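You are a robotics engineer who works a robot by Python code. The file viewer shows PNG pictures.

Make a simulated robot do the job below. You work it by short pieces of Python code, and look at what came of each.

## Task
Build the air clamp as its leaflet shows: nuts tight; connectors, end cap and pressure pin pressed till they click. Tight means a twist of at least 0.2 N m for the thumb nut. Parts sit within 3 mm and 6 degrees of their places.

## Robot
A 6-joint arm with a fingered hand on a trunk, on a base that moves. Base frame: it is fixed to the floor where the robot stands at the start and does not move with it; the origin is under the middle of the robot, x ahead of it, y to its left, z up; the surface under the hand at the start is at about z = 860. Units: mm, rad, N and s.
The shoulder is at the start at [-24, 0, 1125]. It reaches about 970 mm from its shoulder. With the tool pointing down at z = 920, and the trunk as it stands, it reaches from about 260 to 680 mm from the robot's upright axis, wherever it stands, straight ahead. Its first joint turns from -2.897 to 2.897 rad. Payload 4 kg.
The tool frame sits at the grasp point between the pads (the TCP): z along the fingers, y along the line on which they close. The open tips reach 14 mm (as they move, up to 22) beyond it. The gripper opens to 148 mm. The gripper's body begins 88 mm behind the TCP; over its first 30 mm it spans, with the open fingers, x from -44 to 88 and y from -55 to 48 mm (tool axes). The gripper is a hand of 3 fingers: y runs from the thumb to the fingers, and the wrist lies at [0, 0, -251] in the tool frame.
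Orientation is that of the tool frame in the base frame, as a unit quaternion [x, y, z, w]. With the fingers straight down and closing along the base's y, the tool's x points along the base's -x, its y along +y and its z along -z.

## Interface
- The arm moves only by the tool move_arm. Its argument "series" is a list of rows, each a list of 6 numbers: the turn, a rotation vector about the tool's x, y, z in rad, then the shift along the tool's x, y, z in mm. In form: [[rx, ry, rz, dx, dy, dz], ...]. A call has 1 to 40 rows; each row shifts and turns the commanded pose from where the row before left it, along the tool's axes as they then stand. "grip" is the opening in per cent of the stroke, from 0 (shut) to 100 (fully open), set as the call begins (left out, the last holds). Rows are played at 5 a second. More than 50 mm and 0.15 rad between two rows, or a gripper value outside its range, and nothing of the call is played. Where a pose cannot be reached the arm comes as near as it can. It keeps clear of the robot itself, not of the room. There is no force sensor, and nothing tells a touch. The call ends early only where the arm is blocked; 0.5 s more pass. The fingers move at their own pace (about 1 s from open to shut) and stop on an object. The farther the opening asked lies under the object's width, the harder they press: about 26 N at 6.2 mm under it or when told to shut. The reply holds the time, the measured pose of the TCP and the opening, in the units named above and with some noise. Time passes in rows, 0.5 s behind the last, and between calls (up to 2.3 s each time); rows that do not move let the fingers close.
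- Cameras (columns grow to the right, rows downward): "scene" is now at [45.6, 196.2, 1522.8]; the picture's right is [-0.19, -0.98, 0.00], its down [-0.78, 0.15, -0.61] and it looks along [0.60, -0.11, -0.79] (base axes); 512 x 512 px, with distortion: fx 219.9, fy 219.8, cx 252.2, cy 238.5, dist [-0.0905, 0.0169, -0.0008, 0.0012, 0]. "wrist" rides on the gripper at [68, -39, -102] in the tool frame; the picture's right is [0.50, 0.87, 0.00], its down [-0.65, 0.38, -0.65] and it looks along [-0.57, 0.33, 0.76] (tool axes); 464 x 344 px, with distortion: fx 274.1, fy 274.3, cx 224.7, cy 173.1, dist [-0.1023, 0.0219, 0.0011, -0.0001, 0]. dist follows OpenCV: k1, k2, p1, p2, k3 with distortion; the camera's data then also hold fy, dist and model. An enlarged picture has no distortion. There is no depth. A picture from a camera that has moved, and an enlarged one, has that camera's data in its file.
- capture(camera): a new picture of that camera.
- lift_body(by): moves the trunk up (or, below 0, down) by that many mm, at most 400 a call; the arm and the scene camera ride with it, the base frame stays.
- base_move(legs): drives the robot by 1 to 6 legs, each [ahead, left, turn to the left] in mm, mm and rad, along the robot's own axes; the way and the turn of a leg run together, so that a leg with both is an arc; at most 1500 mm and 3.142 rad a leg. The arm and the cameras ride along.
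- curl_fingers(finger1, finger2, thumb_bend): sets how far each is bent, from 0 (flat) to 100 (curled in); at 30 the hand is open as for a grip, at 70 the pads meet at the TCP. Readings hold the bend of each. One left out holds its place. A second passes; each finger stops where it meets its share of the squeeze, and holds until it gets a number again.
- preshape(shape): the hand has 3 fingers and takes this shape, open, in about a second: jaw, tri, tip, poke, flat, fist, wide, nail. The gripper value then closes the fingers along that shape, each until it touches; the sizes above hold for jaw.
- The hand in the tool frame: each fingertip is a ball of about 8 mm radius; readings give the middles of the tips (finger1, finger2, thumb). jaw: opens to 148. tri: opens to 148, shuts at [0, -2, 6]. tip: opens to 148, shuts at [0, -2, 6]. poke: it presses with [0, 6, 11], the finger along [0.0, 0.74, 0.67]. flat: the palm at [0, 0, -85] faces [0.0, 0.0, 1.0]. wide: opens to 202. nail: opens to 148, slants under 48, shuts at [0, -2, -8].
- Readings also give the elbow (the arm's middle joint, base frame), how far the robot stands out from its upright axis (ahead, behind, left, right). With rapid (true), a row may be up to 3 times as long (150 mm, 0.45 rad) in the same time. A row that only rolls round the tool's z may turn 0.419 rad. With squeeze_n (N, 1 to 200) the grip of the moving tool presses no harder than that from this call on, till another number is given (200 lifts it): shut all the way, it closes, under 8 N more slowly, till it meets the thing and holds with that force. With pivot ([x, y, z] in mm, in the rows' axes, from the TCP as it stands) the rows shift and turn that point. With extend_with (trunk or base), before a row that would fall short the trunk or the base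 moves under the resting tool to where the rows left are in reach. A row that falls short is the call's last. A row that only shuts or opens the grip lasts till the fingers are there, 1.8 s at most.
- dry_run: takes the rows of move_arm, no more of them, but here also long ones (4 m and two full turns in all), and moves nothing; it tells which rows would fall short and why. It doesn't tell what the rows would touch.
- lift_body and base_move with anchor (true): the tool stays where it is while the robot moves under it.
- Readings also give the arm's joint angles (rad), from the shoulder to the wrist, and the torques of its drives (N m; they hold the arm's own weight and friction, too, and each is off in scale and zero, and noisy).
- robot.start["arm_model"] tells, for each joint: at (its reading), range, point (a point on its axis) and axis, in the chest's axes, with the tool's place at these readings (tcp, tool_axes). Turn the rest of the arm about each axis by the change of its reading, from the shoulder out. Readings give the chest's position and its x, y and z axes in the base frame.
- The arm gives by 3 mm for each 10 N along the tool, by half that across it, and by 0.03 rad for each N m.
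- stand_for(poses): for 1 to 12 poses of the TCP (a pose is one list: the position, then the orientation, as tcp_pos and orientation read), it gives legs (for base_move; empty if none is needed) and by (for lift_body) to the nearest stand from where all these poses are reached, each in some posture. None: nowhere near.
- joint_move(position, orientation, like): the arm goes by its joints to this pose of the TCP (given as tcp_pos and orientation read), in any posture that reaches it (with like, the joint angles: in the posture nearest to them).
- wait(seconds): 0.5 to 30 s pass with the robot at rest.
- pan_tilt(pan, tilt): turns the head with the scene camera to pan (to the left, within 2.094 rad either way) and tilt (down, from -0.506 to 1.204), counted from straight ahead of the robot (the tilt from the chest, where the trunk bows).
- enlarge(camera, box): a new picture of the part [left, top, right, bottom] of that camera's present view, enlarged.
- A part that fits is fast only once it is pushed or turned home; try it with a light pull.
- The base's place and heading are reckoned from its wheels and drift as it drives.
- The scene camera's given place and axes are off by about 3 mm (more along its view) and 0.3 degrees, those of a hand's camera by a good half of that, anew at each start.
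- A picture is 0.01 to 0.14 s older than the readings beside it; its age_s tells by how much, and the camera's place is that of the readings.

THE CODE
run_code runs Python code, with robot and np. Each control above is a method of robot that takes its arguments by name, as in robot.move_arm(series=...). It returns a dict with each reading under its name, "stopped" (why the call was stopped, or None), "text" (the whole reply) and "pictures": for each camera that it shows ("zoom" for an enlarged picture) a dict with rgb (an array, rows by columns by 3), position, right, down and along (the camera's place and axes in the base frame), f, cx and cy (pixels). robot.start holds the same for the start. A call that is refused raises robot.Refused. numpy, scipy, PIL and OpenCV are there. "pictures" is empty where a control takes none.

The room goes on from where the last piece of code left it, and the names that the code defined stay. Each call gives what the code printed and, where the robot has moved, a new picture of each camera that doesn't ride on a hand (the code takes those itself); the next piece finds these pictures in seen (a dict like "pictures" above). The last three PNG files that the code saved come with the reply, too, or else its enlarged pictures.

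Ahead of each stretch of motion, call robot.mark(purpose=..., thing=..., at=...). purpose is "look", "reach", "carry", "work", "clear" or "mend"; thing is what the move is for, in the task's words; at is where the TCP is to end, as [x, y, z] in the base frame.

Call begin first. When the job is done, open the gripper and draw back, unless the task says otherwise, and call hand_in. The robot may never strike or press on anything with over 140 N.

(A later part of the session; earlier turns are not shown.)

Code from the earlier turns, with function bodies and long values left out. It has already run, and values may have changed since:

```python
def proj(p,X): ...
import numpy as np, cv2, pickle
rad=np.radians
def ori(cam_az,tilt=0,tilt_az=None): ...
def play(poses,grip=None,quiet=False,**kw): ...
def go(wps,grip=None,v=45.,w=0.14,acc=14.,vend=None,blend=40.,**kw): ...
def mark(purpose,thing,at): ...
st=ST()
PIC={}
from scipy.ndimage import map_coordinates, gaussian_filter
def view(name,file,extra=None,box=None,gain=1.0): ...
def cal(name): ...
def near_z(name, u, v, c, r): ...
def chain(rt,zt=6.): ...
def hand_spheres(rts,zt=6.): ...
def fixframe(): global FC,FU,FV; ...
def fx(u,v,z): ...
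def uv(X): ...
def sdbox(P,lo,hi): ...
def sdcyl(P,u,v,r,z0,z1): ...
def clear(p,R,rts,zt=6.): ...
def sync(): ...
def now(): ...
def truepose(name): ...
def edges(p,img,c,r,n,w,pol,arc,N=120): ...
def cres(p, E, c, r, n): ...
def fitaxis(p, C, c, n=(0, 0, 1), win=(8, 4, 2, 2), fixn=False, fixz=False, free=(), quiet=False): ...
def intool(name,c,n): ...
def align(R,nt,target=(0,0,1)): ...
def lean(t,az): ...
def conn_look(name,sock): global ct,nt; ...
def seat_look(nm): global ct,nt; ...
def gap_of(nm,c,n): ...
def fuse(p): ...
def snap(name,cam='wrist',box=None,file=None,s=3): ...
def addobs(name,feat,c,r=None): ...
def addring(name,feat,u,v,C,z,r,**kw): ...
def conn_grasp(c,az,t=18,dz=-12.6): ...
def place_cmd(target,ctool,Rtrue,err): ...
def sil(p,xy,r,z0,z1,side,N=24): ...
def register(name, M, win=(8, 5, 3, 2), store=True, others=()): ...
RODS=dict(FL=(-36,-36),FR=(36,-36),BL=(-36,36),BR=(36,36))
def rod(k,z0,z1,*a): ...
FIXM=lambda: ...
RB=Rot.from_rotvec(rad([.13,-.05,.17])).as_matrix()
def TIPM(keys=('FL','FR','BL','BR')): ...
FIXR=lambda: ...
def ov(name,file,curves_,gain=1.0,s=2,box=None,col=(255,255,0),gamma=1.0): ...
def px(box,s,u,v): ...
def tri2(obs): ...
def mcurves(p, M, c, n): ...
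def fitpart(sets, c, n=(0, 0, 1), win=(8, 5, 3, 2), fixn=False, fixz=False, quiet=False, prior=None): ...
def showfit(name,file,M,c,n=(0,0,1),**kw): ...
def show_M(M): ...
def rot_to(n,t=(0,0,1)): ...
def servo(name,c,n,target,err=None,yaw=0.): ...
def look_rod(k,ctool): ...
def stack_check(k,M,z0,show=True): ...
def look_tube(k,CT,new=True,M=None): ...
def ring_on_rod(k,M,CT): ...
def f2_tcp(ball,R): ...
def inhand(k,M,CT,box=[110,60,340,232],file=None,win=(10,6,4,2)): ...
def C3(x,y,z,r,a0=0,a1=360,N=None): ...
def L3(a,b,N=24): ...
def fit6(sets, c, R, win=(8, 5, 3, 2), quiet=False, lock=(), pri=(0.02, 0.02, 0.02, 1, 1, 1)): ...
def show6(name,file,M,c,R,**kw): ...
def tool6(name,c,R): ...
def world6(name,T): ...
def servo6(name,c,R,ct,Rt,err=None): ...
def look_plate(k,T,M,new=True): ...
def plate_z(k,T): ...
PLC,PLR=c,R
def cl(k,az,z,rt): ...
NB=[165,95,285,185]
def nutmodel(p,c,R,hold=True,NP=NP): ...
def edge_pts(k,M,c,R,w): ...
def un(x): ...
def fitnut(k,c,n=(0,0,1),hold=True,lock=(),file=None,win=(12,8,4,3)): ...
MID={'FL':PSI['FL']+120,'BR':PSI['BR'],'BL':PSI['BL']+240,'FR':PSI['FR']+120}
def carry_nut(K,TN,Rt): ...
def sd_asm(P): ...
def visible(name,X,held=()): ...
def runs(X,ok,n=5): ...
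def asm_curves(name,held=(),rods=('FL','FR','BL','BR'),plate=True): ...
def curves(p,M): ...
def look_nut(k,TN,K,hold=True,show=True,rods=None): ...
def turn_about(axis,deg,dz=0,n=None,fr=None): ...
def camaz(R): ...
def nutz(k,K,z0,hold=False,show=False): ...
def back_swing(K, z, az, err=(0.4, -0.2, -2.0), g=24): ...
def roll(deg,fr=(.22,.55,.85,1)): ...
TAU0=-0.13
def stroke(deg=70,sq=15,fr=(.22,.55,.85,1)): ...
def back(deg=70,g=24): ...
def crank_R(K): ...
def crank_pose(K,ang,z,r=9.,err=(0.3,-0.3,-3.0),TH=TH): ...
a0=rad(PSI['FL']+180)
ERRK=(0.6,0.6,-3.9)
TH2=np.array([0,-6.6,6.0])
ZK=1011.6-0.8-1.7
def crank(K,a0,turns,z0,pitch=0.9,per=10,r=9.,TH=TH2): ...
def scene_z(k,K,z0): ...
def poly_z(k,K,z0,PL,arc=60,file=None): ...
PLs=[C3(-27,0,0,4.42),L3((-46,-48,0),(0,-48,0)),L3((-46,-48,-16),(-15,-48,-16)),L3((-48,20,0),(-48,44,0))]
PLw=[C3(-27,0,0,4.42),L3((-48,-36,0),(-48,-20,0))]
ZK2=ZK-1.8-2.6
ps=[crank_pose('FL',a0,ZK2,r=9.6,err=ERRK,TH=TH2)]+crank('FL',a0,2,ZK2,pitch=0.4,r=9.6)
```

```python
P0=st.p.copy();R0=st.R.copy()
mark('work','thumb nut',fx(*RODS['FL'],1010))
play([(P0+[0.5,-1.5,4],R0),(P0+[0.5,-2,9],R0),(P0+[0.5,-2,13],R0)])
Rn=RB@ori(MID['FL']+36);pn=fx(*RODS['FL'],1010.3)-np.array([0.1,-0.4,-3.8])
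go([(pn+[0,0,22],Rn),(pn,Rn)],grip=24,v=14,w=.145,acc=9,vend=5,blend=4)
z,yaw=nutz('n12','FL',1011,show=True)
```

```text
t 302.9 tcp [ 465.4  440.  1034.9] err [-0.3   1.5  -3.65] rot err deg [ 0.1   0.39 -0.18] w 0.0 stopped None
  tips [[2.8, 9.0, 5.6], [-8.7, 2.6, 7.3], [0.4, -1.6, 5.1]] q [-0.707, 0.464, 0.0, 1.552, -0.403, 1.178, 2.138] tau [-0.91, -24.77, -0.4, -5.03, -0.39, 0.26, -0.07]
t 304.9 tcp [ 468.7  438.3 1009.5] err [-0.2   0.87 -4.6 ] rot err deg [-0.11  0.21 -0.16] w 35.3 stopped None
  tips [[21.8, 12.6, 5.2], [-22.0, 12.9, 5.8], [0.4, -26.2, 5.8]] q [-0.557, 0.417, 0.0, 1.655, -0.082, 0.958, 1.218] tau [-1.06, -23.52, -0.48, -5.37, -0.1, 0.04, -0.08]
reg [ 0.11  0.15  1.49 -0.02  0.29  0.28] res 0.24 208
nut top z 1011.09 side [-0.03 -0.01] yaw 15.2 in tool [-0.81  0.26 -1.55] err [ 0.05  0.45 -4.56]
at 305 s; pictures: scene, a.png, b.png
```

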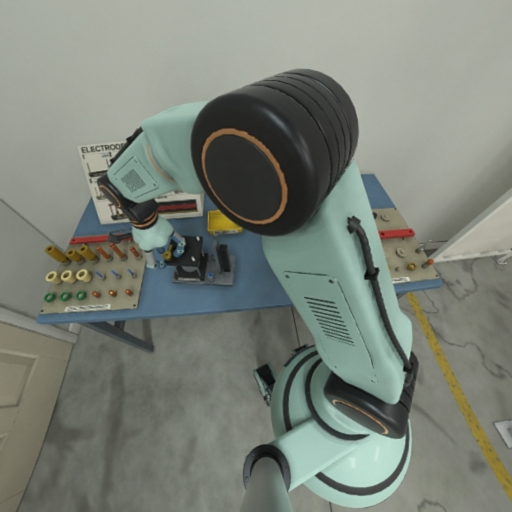

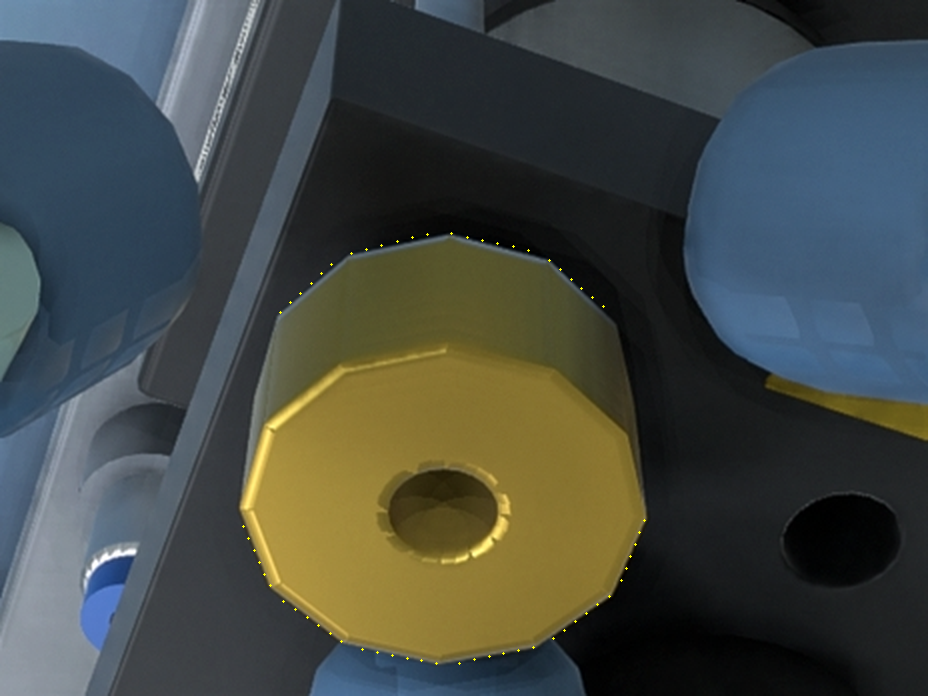

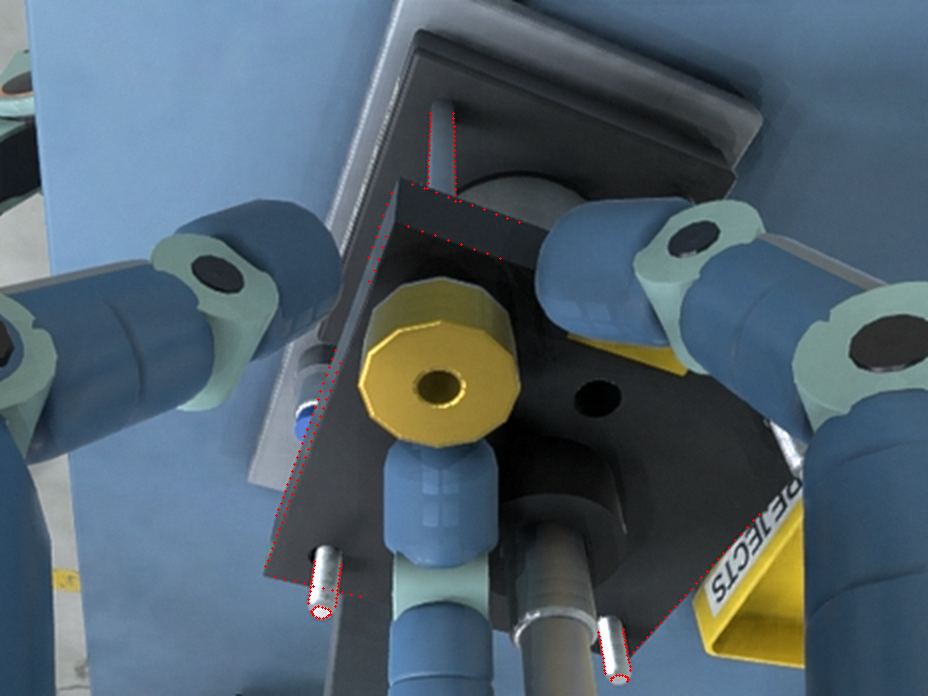

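```python
SD=71.8
def back(deg=SD,g=24):
    r=play([(st.p,st.R)]+roll(-deg,(1/3,2/3,1)),grip=g,quiet=True)
    if r['stopped']:print(r['text'])
    return r
def ratchet(K,z,nmax=8,sq=15,every=4,lim=0.14):
    for i in range(nmax):
        tw=stroke(SD,sq,(.2,.52,.84,1))
        if abs(tw)>lim:return z,tw
        back()
        if i%every==every-1:z,yaw=nutz('nr',K,z-0.2*every,show=(i==nmax-1))
    return z,None
mark('work','thumb nut',st.p+[0,0,-4])
z,tw=ratchet('FL',z,8)
```

```text
stroke: t 307.3 twist 0.00 tau [-3.17, -26.96, -0.52, -5.9, 1.22, 0.21, -0.13] w 20.7 [[14.9, 7.8, 6.1], [-16.2, 9.8, 5.4], [-0.1, -15.3, 5.3]] None
stroke: t 311.7 twist 0.01 tau [-2.53, -25.96, -0.38, -6.1, 0.9, -0.25, -0.12] w 18.8 [[15.3, 9.7, 6.3], [-14.3, 10.4, 5.8], [-0.2, -15.8, 4.0]] None
stroke: t 316.4 twist 0.02 tau [-2.01, -27.18, -0.65, -5.94, 0.5, 0.31, -0.11] w 19.7 [[15.1, 8.7, 4.9], [-15.9, 9.3, 5.9], [-0.3, -16.2, 6.4]] None
stroke: t 320.9 twist 0.03 tau [-2.19, -25.63, -0.47, -5.65, 0.65, 0.21, -0.1] w 19.1 [[16.0, 8.7, 6.1], [-15.2, 9.9, 5.4], [0.0, -15.6, 6.4]] None
reg [-0.07  0.06  1.05 -0.04  0.18  0.51] res 0.26 207
nut top z 1010.29 side [-0.06 -0.01] yaw 14.1 in tool [-0.85  0.79 -0.38] err [-0.49  0.62 -4.19]
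stroke: t 324.9 twist -0.04 tau [-1.7, -25.69, -0.56, -5.49, 0.47, 0.5, -0.17] w 19.8 [[15.9, 7.7, 4.7], [-15.6, 10.2, 6.0], [-0.7, -15.8, 4.7]] None
stroke: t 328.8 twist 0.00 tau [-1.97, -25.38, -0.55, -5.41, 0.6, 0.3, -0.13] w 20.4 [[15.2, 7.5, 5.9], [-14.8, 8.5, 5.4], [0.7, -16.2, 4.9]] None
stroke: t 333.2 twist 0.09 tau [-1.76, -26.29, -0.56, -5.35, 0.51, 0.35, -0.04] w 22.6 [[16.4, 8.0, 4.6], [-14.6, 9.5, 4.5], [0.1, -16.1, 5.4]] None
stroke: t 337.1 twist -0.04 tau [-1.2, -24.08, -0.3, -5.49, -0.02, 0.32, -0.17] w 18.3 [[15.5, 9.1, 6.4], [-15.3, 10.1, 5.9], [0.1, -15.8, 5.4]] None
reg [-0.21  0.35  0.99 -0.06  0.12  0.07] res 0.23 209
nut top z 1009.56 side [-0.07 -0.02] yaw 10.8 in tool [-0.4  -0.5   0.66] err [ 0.62 -0.16 -3.88]
at 339 s; pictures: scene, a.png, b.png
```

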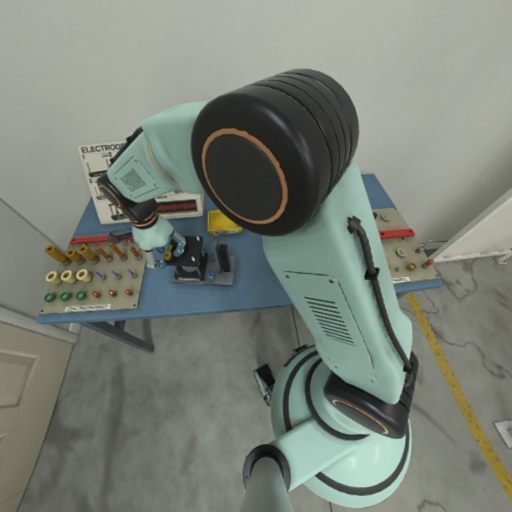

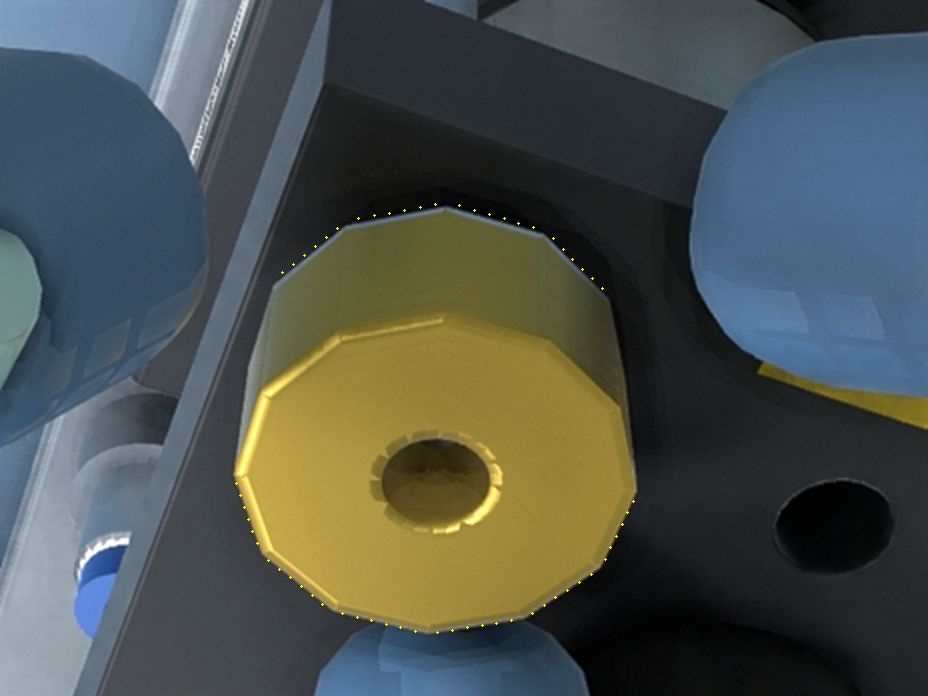

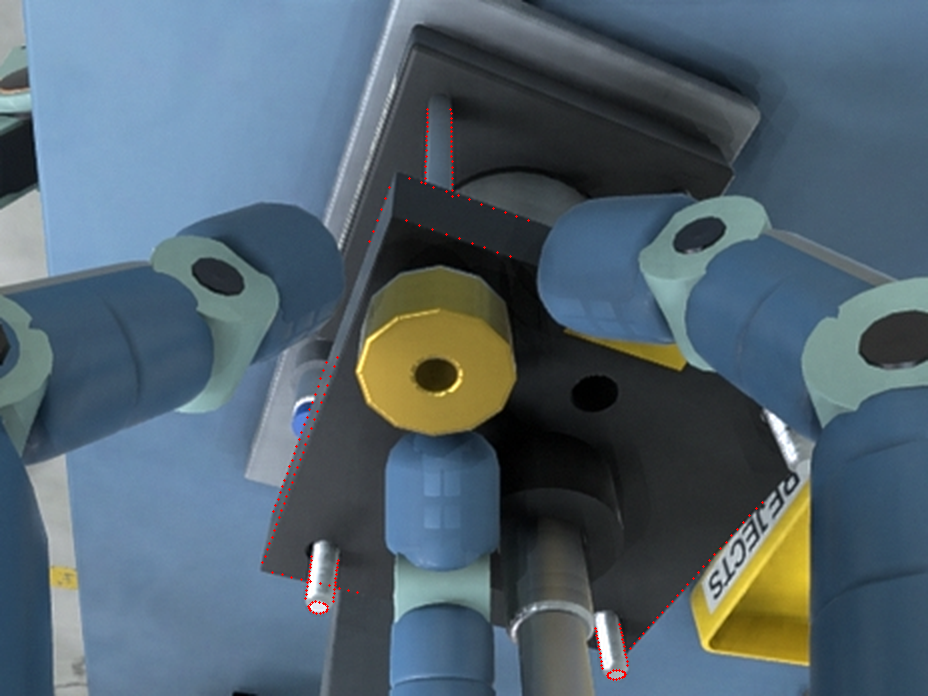

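```python
def back(deg=SD,g=24,d=(0,0,0)):
    p1=st.p+np.array(d,float)
    r=play([(p1,st.R)]+[(p1,R_) for _,R_ in roll(-deg,(1/3,2/3,1))],grip=g,quiet=True)
    if r['stopped']:print(r['text'])
    return r
def ratchet(K,z,nmax=8,sq=15,every=4,lim=0.14,dz=0.):
    for i in range(nmax):
        tw=stroke(SD,sq,(.2,.52,.84,1))
        if abs(tw)>lim:return z,tw
        back(d=(0,0,-dz))
        if i%every==every-1:z,yaw=nutz('nr',K,z-0.2*every,show=(i==nmax-1))
    return z,None
z,tw=ratchet('FL',z,16,dz=0.08);print(z,tw)
snap('n13',box=NB,s=2,file='c.png')
```

```text
stroke: t 341.4 twist 0.02 tau [-2.4, -25.73, -0.32, -5.42, 0.79, 0.02, -0.11] w 22.4 [[14.1, 8.0, 4.5], [-16.1, 11.1, 5.6], [0.4, -17.2, 5.2]] None
stroke: t 345.3 twist -0.02 tau [-2.19, -26.22, -0.57, -5.47, 0.67, 0.39, -0.15] w 20.0 [[14.1, 8.2, 5.5], [-15.7, 9.4, 4.7], [-0.1, -15.0, 5.0]] None
stroke: t 349.7 twist 0.04 tau [-2.45, -24.0, -0.66, -4.03, 0.77, 0.77, -0.09] w 20.1 [[16.1, 7.9, 6.2], [-15.0, 10.0, 4.3], [0.1, -16.0, 5.1]] None
stroke: t 353.7 twist 0.02 tau [-1.97, -26.22, -0.52, -6.33, 0.38, -0.27, -0.11] w 20.6 [[14.7, 7.6, 6.1], [-16.5, 10.3, 5.0], [-0.1, -17.0, 4.5]] None
reg [-1.1   0.18  1.52 -0.03  0.11  0.55] res 0.24 199
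nut top z 1008.87 side [-0.01 -0.  ] yaw 11.1 in tool [-0.92  0.3   0.08] err [ 0.06  0.57 -4.82]
stroke: t 358.1 twist 0.03 tau [-1.51, -23.67, -0.74, -4.88, 0.56, 0.47, -0.1] w 21.3 [[15.0, 8.3, 4.9], [-15.4, 11.1, 5.6], [0.4, -16.4, 4.7]] None
stroke: t 362.4 twist 0.02 tau [-0.79, -24.66, -0.43, -5.16, 0.21, 0.09, -0.11] w 21.9 [[15.4, 8.5, 4.9], [-14.9, 8.6, 4.3], [-0.2, -17.8, 5.5]] None
stroke: t 366.4 twist 0.02 tau [-2.18, -24.91, -0.53, -4.61, 0.45, 0.36, -0.11] w 17.5 [[14.9, 7.6, 5.6], [-16.2, 11.3, 6.1], [0.4, -15.3, 5.9]] None
stroke: t 370.7 twist 0.06 tau [-1.92, -25.68, -0.62, -5.52, 0.6, 0.2, -0.07] w 19.2 [[16.5, 7.4, 5.0], [-14.9, 9.9, 6.4], [0.3, -15.6, 5.4]] None
reg [-0.41 -0.45  3.88  0.26  0.01  0.43] res 0.25 199
nut top z 1005.76 side [-0.03 -0.01] yaw 13.4 in tool [0.25 0.23 1.05] err [-0.21 -0.59 -6.65]
stroke: t 375.4 twist 0.18 tau [-2.21, -26.44, -0.71, -5.38, 0.47, 0.32, 0.05] w 21.5 [[15.0, 8.3, 6.1], [-16.4, 9.1, 5.0], [-0.4, -16.1, 4.8]] None
1005.758584908083 0.18
at 375 s; pictures: scene, c.png
```

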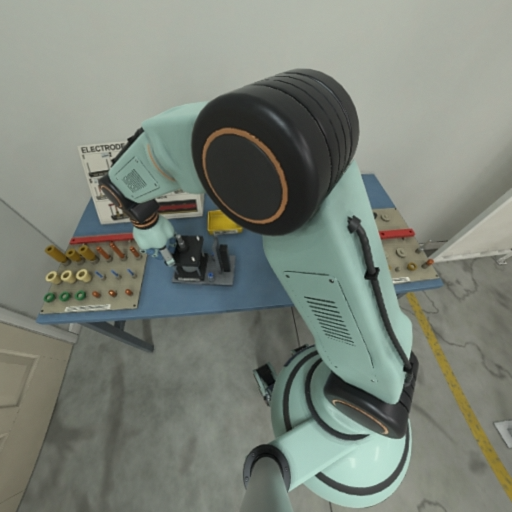

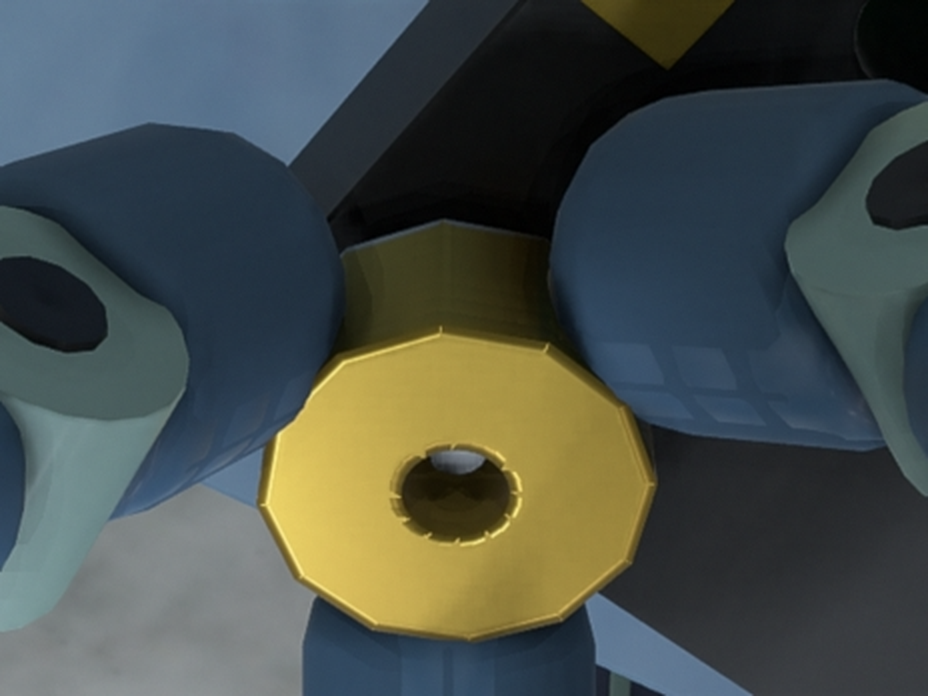

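```python
import inspect
print(SD,TAU0,MID,st.p,camaz(st.R))
```

```text
71.8 -0.13 {'FL': np.float64(68.14084357016065), 'BR': np.float64(128.14084357016065), 'BL': np.float64(98.14084357016065), 'FR': np.float64(158.14084357016065)} [ 468.9   437.43 1013.46] 32.510762672499716
at 375 s; pictures: none, as the robot has not moved
```

```python
mark('work','thumb nut',st.p)
r=back();print('open tau',r['joint torques'])
tw=stroke(30,20,(.45,1))
if tw<0.36:
    r=play(roll(SD-30,(.55,1)),quiet=True);t=r['joint torques'];print('twist',t[6]-TAU0,t,r['width'],r['fingertips'],r['stopped'])
print(camaz(st.R))
z,yaw=nutz('nr','FL',1007.6,hold=True,show=True)
```

```text
open tau [-1.04, -24.27, -0.5, -5.2, -0.01, 0.15, -0.05]
stroke: t 379.4 twist 0.08 tau [-0.73, -23.72, -0.77, -5.35, 0.17, 0.41, -0.05] w 18.6 [[15.4, 7.2, 5.0], [-15.9, 12.2, 5.3], [0.1, -15.7, 5.9]] None
twist 0.1 [-2.6, -25.05, -0.49, -4.89, 0.78, 0.94, -0.03] 18.2 [[14.9, 7.6, 5.5], [-15.2, 9.4, 6.0], [-0.1, -15.2, 5.6]] None
32.510762672499716
reg [-0.13  0.21  0.19  0.02  0.09 -0.03] res 0.24 96
nut top z 1006.61 side [-0.08  0.12] yaw 2.1 in tool [-1.51  2.18  2.96] err [ 1.47  1.95 -3.89]
at 380 s; pictures: scene, a.png, b.png
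```

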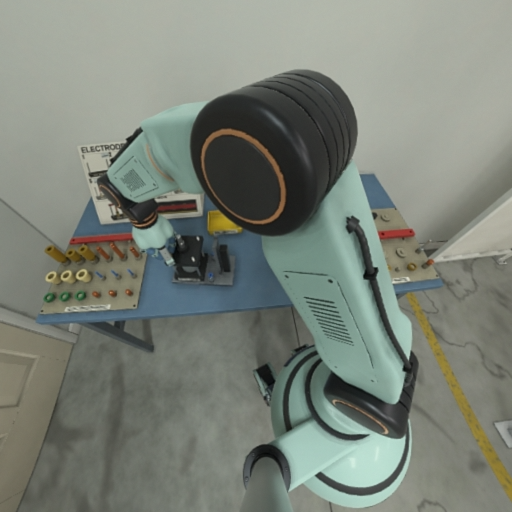

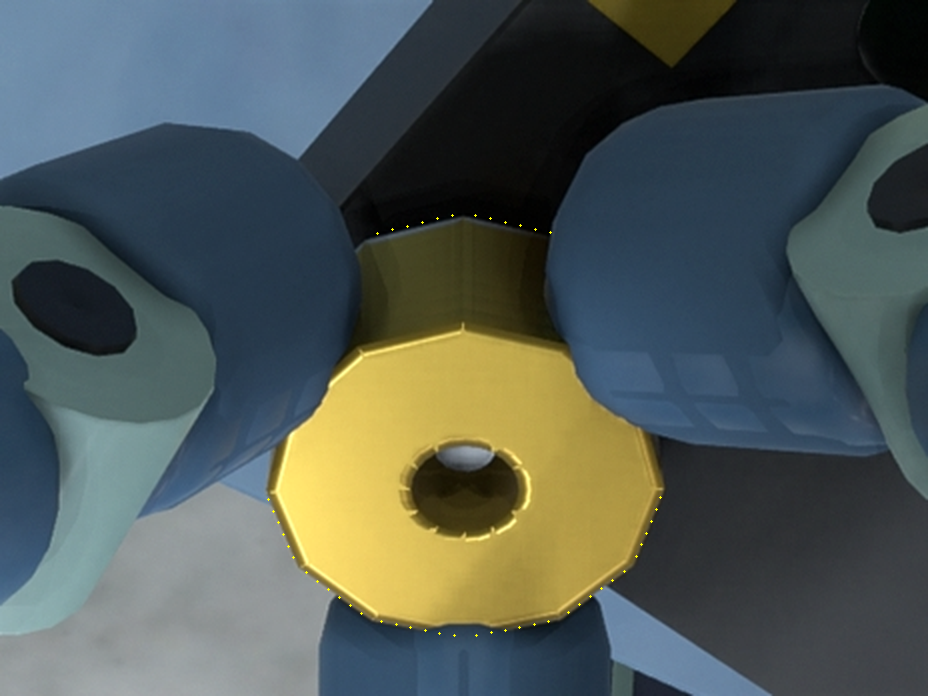

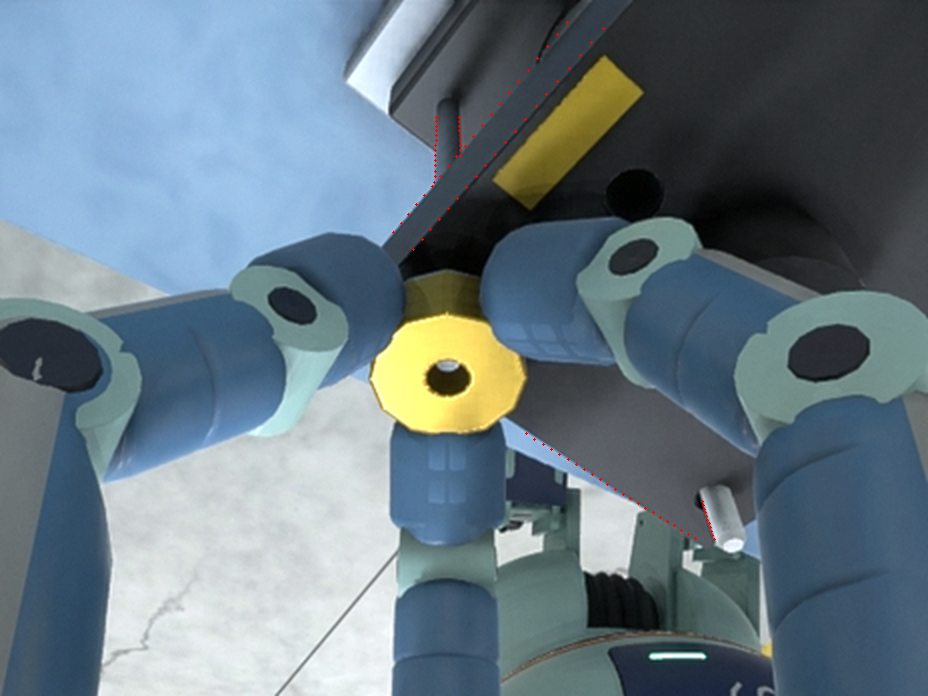

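```python
print(st.log[-1][:3].__class__, [type(x) for x in st.log[-1]])
for L in st.log[-62:]:
    r=L[3];print('%.1f'%r['time'],'w',r['width'],r['joint torques'],'q7 %.3f'%r['joint angles'][6] if 'joint angles' in r else list(r.keys()))
```

```text
<class 'tuple'> [<class 'float'>, <class 'numpy.ndarray'>, <class 'numpy.ndarray'>, <class 'dict'>]
249.8 w 48.7 [-0.04, -21.6, -0.62, -5.8, -0.09, 0.21, -0.2] q7 1.552
254.0 w 42.3 [0.35, -15.19, -0.65, -3.5, 0.02, 0.09, -0.07] q7 -0.639
255.8 w 19.2 [0.64, -16.54, -0.38, -3.04, -0.05, 0.15, -0.14] q7 -0.634
261.1 w 19.9 [-0.61, -24.66, -0.45, -5.72, -0.04, 0.11, -0.13] q7 1.232
262.4 w 19.0 [-1.02, -24.57, -0.43, -5.81, -0.1, 0.16, -0.13] q7 1.264
263.7 w 19.5 [-0.21, -24.34, -0.47, -6.06, -0.48, -0.06, -0.2] q7 1.258
264.6 w 19.4 [-1.0, -23.74, -0.7, -5.45, 0.12, 0.01, -0.13] q7 1.264
265.7 w 20.1 [-1.29, -21.03, -0.4, -4.28, 0.23, 0.3, -0.14] q7 1.265
267.9 w 19.6 [-1.21, -20.31, -0.67, -4.77, 0.31, -0.36, -0.1] q7 2.407
271.0 w 36.0 [-1.19, -23.32, -0.59, -5.57, -0.14, 0.14, -0.13] q7 1.227
273.4 w 20.4 [-1.44, -26.15, -0.59, -5.31, 0.51, 0.42, -0.1] q7 2.449
275.5 w 36.8 [-1.33, -23.45, -0.38, -5.56, 0.01, 0.25, -0.06] q7 1.230
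278.0 w 20.4 [-2.54, -25.98, -0.68, -4.93, 0.97, 0.56, -0.08] q7 2.463
280.1 w 35.7 [-0.69, -23.98, -0.5, -5.52, -0.04, 0.24, -0.14] q7 1.232
282.7 w 20.6 [-1.46, -25.78, -0.66, -5.68, 0.12, 0.02, -0.15] q7 2.452
284.7 w 35.9 [-0.74, -23.64, -0.55, -5.66, 0.02, 0.15, -0.01] q7 1.227
287.1 w 21.7 [-2.52, -27.26, -0.45, -6.52, 0.73, 0.06, -0.07] q7 2.459
289.2 w 36.0 [-1.32, -23.69, -0.45, -5.1, -0.06, 0.13, -0.05] q7 1.227
290.3 w 36.0 [-0.96, -24.25, -0.62, -5.22, -0.13, 0.11, -0.14] q7 1.525
291.7 w 0.0 [-1.3, -24.65, -0.36, -5.48, -0.51, 0.37, -0.06] q7 2.142
292.2 w 0.0 [-1.06, -25.68, -0.29, -5.18, -0.41, 0.29, -0.12] q7 2.142
292.7 w 0.0 [-1.77, -22.26, -0.58, -5.19, 0.12, 0.01, -0.04] q7 2.145
297.2 w 0.0 [-1.14, -22.64, -0.51, -5.43, -0.23, -0.19, -0.19] q7 2.145
301.8 w 0.0 [-3.77, -21.57, -0.61, -7.56, 0.76, -3.25, -0.23] q7 2.152
302.9 w 0.0 [-0.91, -24.77, -0.4, -5.03, -0.39, 0.26, -0.07] q7 2.138
304.9 w 35.3 [-1.06, -23.52, -0.48, -5.37, -0.1, 0.04, -0.08] q7 1.218
307.3 w 20.7 [-3.17, -26.96, -0.52, -5.9, 1.22, 0.21, -0.13] q7 2.471
309.2 w 36.7 [-0.87, -23.49, -0.57, -5.3, 0.05, 0.22, -0.08] q7 1.216
311.7 w 18.8 [-2.53, -25.96, -0.38, -6.1, 0.9, -0.25, -0.12] q7 2.477
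313.6 w 36.1 [-0.85, -24.85, -0.54, -5.0, -0.06, 0.1, -0.08] q7 1.210
316.4 w 19.7 [-2.01, -27.18, -0.65, -5.94, 0.5, 0.31, -0.11] q7 2.459
318.8 w 35.1 [-0.84, -24.15, -0.23, -5.51, 0.0, 0.11, -0.12] q7 1.213
320.9 w 19.1 [-2.19, -25.63, -0.47, -5.65, 0.65, 0.21, -0.1] q7 2.470
322.8 w 36.1 [-0.6, -23.85, -0.22, -5.17, 0.05, 0.09, -0.12] q7 1.218
324.9 w 19.8 [-1.7, -25.69, -0.56, -5.49, 0.47, 0.5, -0.17] q7 2.468
326.8 w 34.9 [-1.09, -23.41, -0.85, -5.31, -0.12, 0.1, -0.07] q7 1.213
328.8 w 20.4 [-1.97, -25.38, -0.55, -5.41, 0.6, 0.3, -0.13] q7 2.470
330.7 w 37.5 [-0.58, -23.84, -0.65, -5.58, 0.04, 0.14, -0.1] q7 1.216
333.2 w 22.6 [-1.76, -26.29, -0.56, -5.35, 0.51, 0.35, -0.04] q7 2.470
335.1 w 35.1 [-0.68, -23.4, -0.69, -5.27, -0.02, 0.12, -0.04] q7 1.220
337.1 w 18.3 [-1.2, -24.08, -0.3, -5.49, -0.02, 0.32, -0.17] q7 2.471
339.0 w 37.6 [-0.54, -23.91, -0.67, -5.57, 0.0, 0.18, -0.12] q7 1.216
341.4 w 22.4 [-2.4, -25.73, -0.32, -5.42, 0.79, 0.02, -0.11] q7 2.470
343.3 w 35.3 [-1.1, -23.36, -0.66, -5.32, -0.1, 0.16, -0.08] q7 1.215
345.3 w 20.0 [-2.19, -26.22, -0.57, -5.47, 0.67, 0.39, -0.15] q7 2.470
347.2 w 35.4 [-0.57, -23.61, -0.43, -5.26, 0.07, 0.23, -0.07] q7 1.218
349.7 w 20.1 [-2.45, -24.0, -0.66, -4.03, 0.77, 0.77, -0.09] q7 2.484
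351.6 w 36.1 [-0.88, -23.97, -0.3, -5.51, -0.04, 0.21, -0.13] q7 1.215
353.7 w 20.6 [-1.97, -26.22, -0.52, -6.33, 0.38, -0.27, -0.11] q7 2.477
355.7 w 37.0 [-1.04, -24.12, -0.85, -5.18, -0.11, 0.11, -0.14] q7 1.223
358.1 w 21.3 [-1.51, -23.67, -0.74, -4.88, 0.56, 0.47, -0.1] q7 2.471
360.0 w 36.8 [-0.89, -24.55, -0.51, -5.37, -0.06, 0.11, -0.09] q7 1.213
362.4 w 21.9 [-0.79, -24.66, -0.43, -5.16, 0.21, 0.09, -0.11] q7 2.473
364.3 w 35.4 [-0.95, -23.44, -0.81, -5.17, -0.09, 0.21, -0.07] q7 1.213
366.4 w 17.5 [-2.18, -24.91, -0.53, -4.61, 0.45, 0.36, -0.11] q7 2.471
368.3 w 37.1 [-0.89, -23.82, -0.8, -5.46, 0.0, 0.24, -0.1] q7 1.218
370.7 w 19.2 [-1.92, -25.68, -0.62, -5.52, 0.6, 0.2, -0.07] q7 2.475
372.6 w 35.9 [-1.21, -23.76, -0.68, -5.53, -0.12, 0.18, -0.1] q7 1.216
375.4 w 21.5 [-2.21, -26.44, -0.71, -5.38, 0.47, 0.32, 0.05] q7 2.471
377.7 w 35.5 [-1.04, -24.27, -0.5, -5.2, -0.01, 0.15, -0.05] q7 1.218
379.4 w 18.6 [-0.73, -23.72, -0.77, -5.35, 0.17, 0.41, -0.05] q7 1.742
380.3 w 18.2 [-2.6, -25.05, -0.49, -4.89, 0.78, 0.94, -0.03] q7 2.478
at 380 s; pictures: none, as the robot has not moved
```

```python
TAU0=-0.10
rr=robot.capture(camera='wrist');print([k for k in rr.keys()])
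for i in range(4):
    back()
    tw=stroke(SD,20,(.2,.52,.84,1))
    if tw>0.16:break
    if i%2==1:z,yaw=nutz('nr','FL',1007.3,hold=True,show=True)
z,yaw=nutz('nr','FL',1007.3,hold=True,show=True)
```

```text
['stopped', 'text', 'taken', 'pictures']
stroke: t 384.7 twist -0.04 tau [-1.24, -26.0, -0.67, -5.95, 0.02, -0.11, -0.14] w 20.2 [[14.5, 9.1, 4.8], [-14.3, 10.5, 5.0], [0.1, -16.3, 4.6]] None
stroke: t 389.3 twist 0.06 tau [-1.6, -26.97, -0.6, -6.25, 0.39, -0.49, -0.04] w 21.5 [[15.3, 8.5, 4.7], [-15.5, 9.9, 4.5], [0.0, -16.6, 4.4]] None
reg [-0.32 -0.62 -0.26  0.08 -0.01 -0.11] res 0.27 90
nut top z 1005.77 side [-0.05  0.08] yaw 21.7 in tool [-0.74  1.01  3.24] err [ 0.77  0.72 -4.46]
stroke: t 393.3 twist 0.07 tau [-0.94, -25.65, -0.61, -6.06, 0.11, 0.18, -0.03] w 19.8 [[14.4, 8.1, 5.9], [-15.4, 10.4, 4.7], [0.1, -16.0, 5.4]] None
stroke: t 397.8 twist 0.09 tau [-1.8, -27.49, -0.64, -5.98, 0.5, 0.19, -0.01] w 20.8 [[15.0, 8.2, 5.6], [-14.7, 9.5, 5.0], [0.3, -16.2, 5.0]] None
reg [-0.27  0.46  0.54  0.03 -0.01  0.02] res 0.27 84
nut top z 1006.66 side [-0.04  0.06] yaw 15.7 in tool [-0.49  0.93  2.42] err [ 0.52  0.59 -4.37]
reg [-0.28  0.43  0.51  0.02  0.01  0.03] res 0.27 80
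nut top z 1006.65 side [-0.04  0.07] yaw 15.7 in tool [-0.53  0.95  2.44] err [ 0.55  0.63 -4.37]
at 398 s; pictures: scene, a.png, b.png
```

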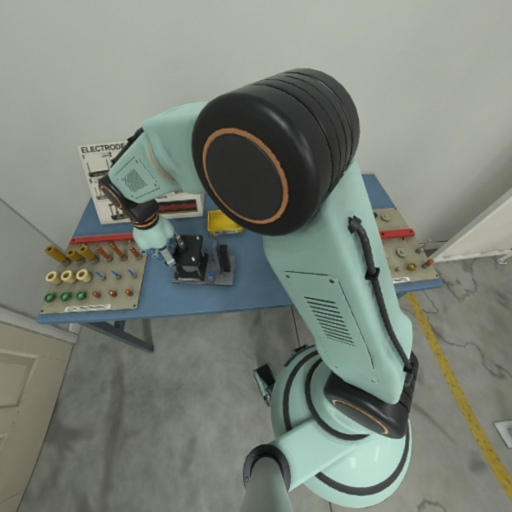

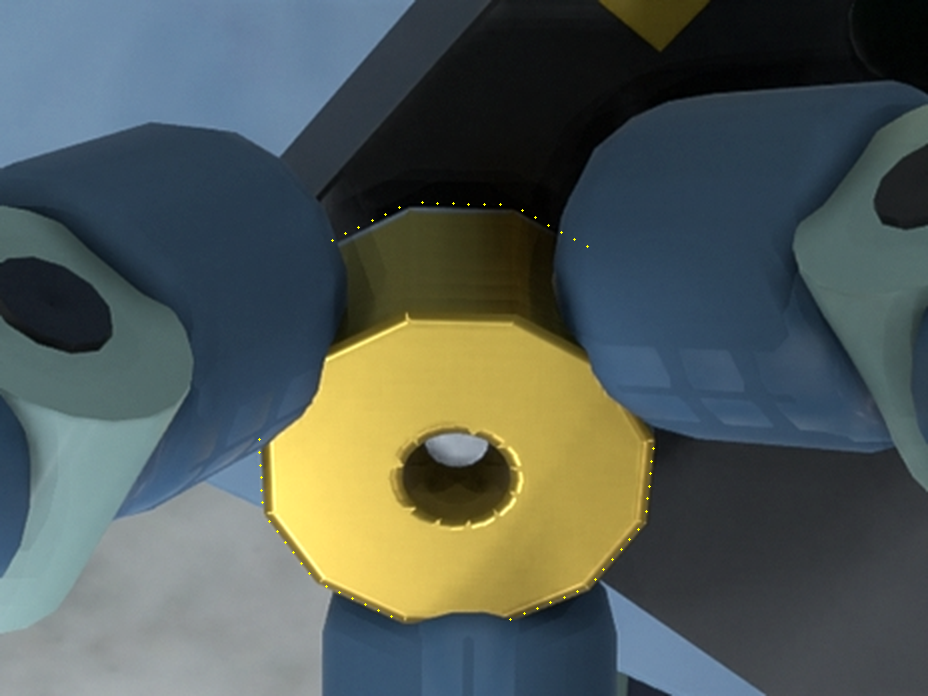

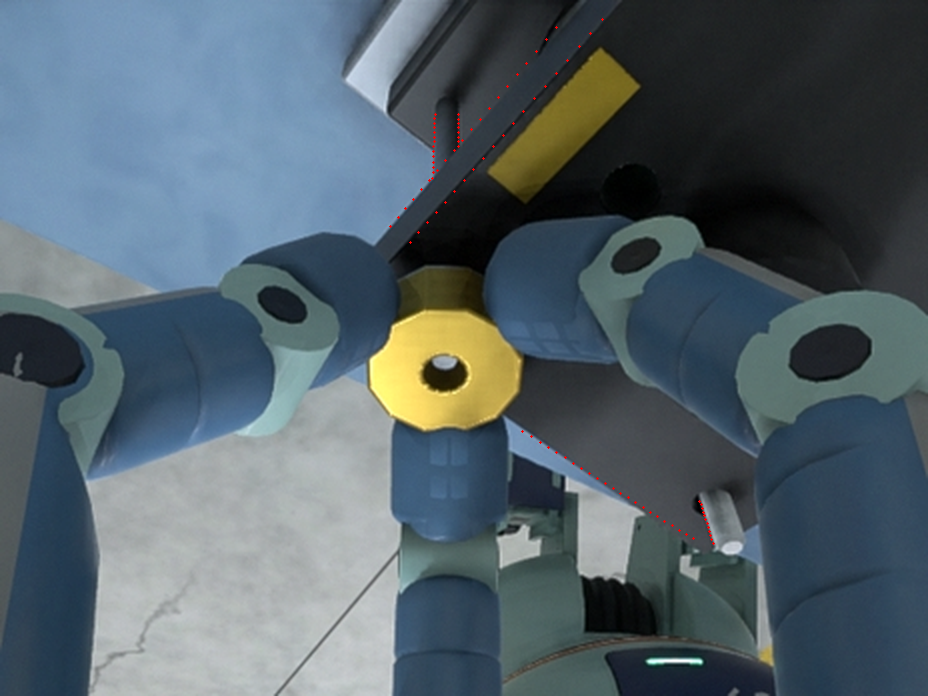

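```python
for i in range(3):
    back()
    tw=stroke(SD,20,(.2,.52,.84,1))
    z,yaw=nutz('nr','FL',1007.0,hold=True,show=True)
    if tw>0.16:break
```

```text
stroke: t 402.9 twist 0.09 tau [-1.41, -25.99, -0.55, -6.1, 0.21, 0.02, -0.01] w 21.0 [[16.4, 5.8, 5.3], [-13.9, 11.0, 5.6], [0.0, -16.4, 4.1]] None
reg [-0.37  0.44  0.36  0.04 -0.06  0.01] res 0.27 80
nut top z 1005.80 side [-0.01  0.02] yaw 20.9 in tool [-0.25  1.14  3.29] err [ 0.31  0.76 -4.37]
stroke: t 407.3 twist 0.22 tau [-2.22, -24.19, -0.87, -5.17, 0.92, 0.51, 0.12] w 21.0 [[15.8, 1.2, 4.4], [-11.2, 14.9, 5.3], [0.0, -15.9, 4.1]] None
reg [-0.16  0.27  0.13  0.05 -0.12 -0.1 ] res 0.28 69
nut top z 1005.66 side [-0.01  0.02] yaw 21.2 in tool [-0.89  1.55  3.29] err [ 0.92  1.18 -4.5 ]
at 407 s; pictures: scene, a.png, b.png
```

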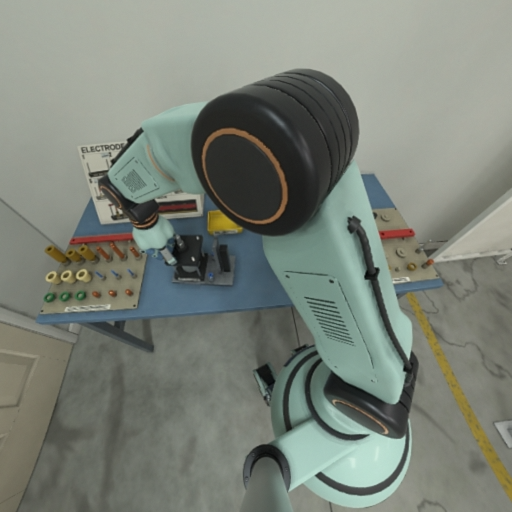

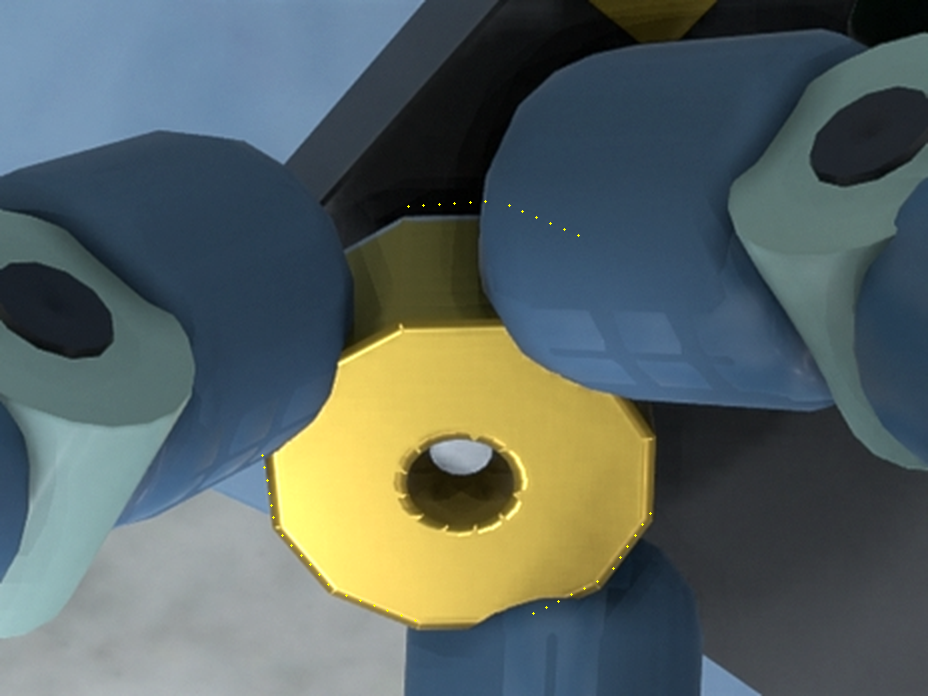

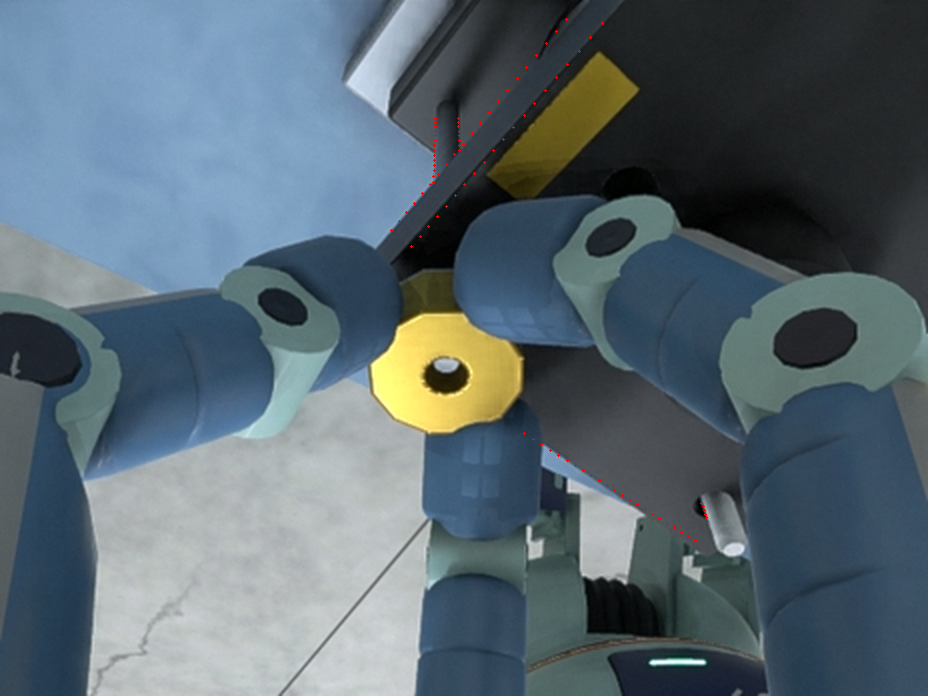

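```python
def avg_tw(n=4):
    T=[robot.wait(seconds=0.5)['joint torques'] for i in range(n)];T=np.array(T);print('tau7',T[:,6],'twist %.2f'%(T[:,6].mean()-TAU0));return T[:,6].mean()-TAU0
avg_tw(4)
back()
snap('n0',box=NB,s=2);view('n0','c.png',gain=1.1)
tw=stroke(55,30,(.3,.7,1))
avg_tw(3)
z,yaw=nutz('nr','FL',1007.0,hold=True,show=True)
```

```text
tau7 [0.12 0.14 0.18 0.21] twist 0.26
stroke: t 413.3 twist 0.19 tau [-2.95, -26.6, -0.39, -4.52, 1.44, 1.7, 0.09] w 18.8 [[14.7, -0.9, 3.3], [-7.6, 16.9, 3.5], [0.5, -15.8, 5.8]] None
tau7 [0.07 0.15 0.14] twist 0.22
reg [ 0.43  0.08  0.72 -0.05  0.11 -0.2 ] res 0.23 147
nut top z 1006.54 side [ 0.53 -0.48] yaw 24.4 in tool [-3.59  1.13  1.25] err [ 3.66  1.33 -5.66]
at 415 s; pictures: scene, c.png, a.png, b.png
```

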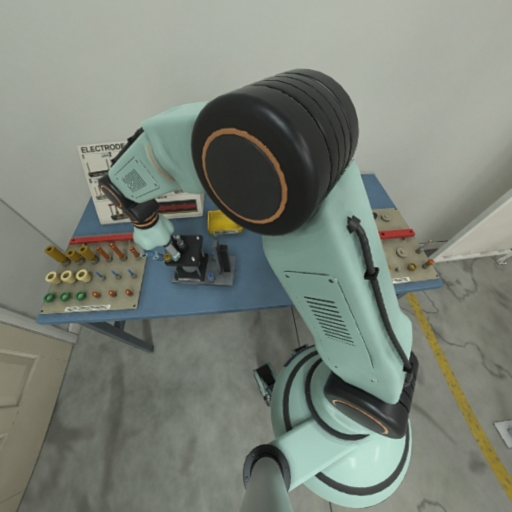

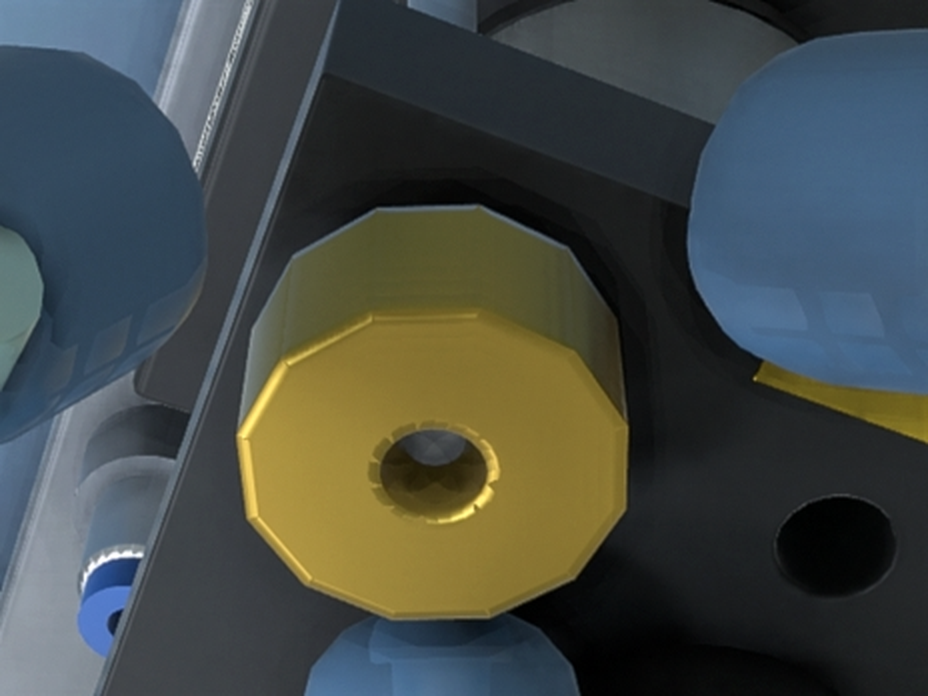

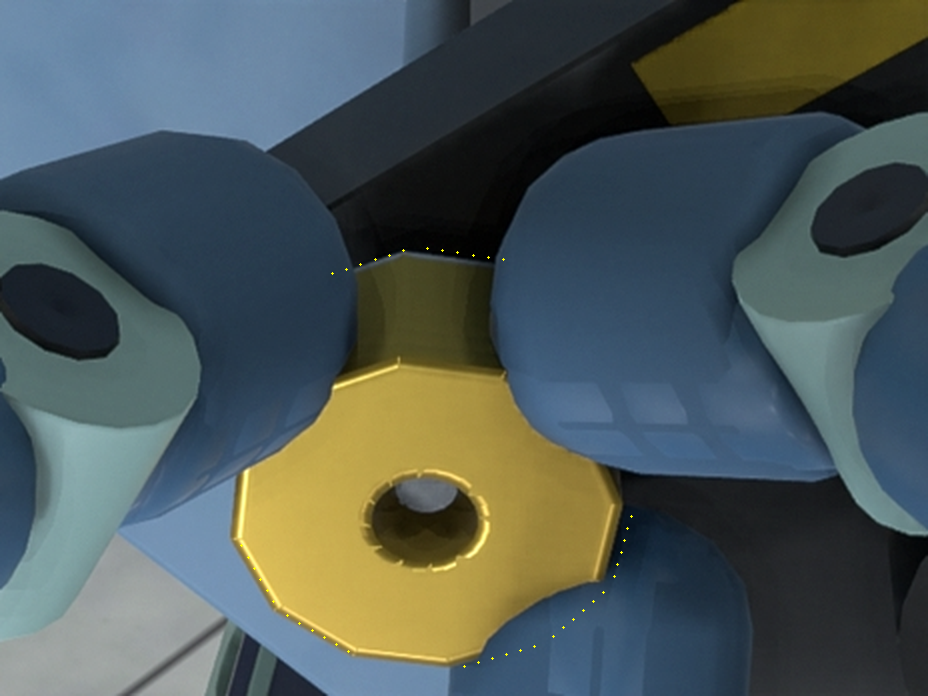

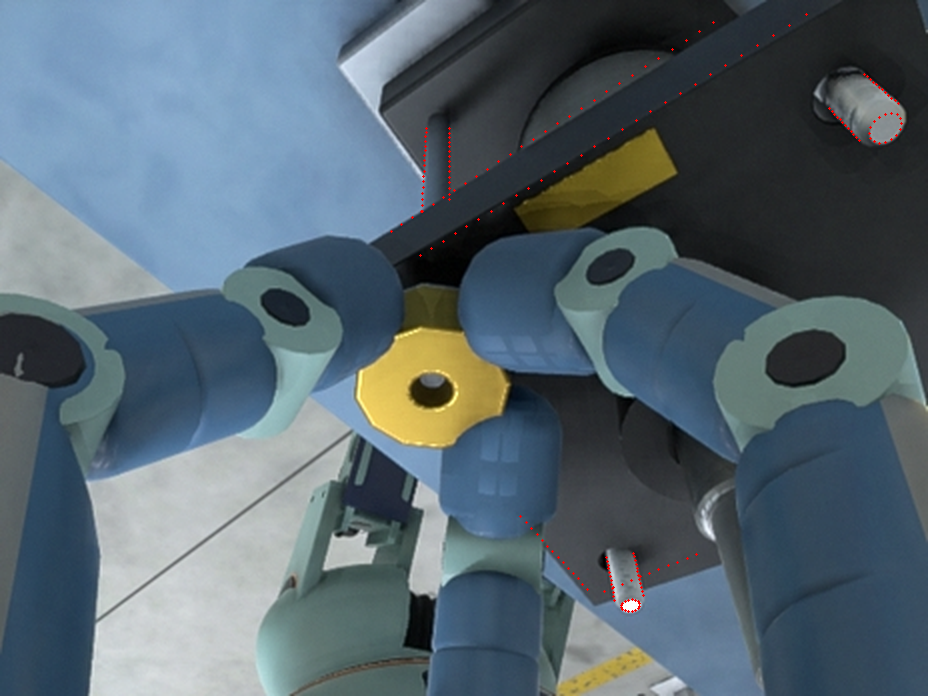

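```python
snap('pt',box=[110,10,464,275],s=2)
snap('pts',cam='scene',box=[155,220,220,285],file='b.png',s=2)
snap('pt2',box=[250,30,370,120],s=2);snap('pt3',box=[215,190,335,280],s=2)
print(PIC['pt']['rgb'].shape)
view('pt','a.png',gain=1.6);view('pt3','c.png',gain=1.6)
```

```text
(348, 464, 3)
at 415 s; pictures: b.png, a.png, c.png
```

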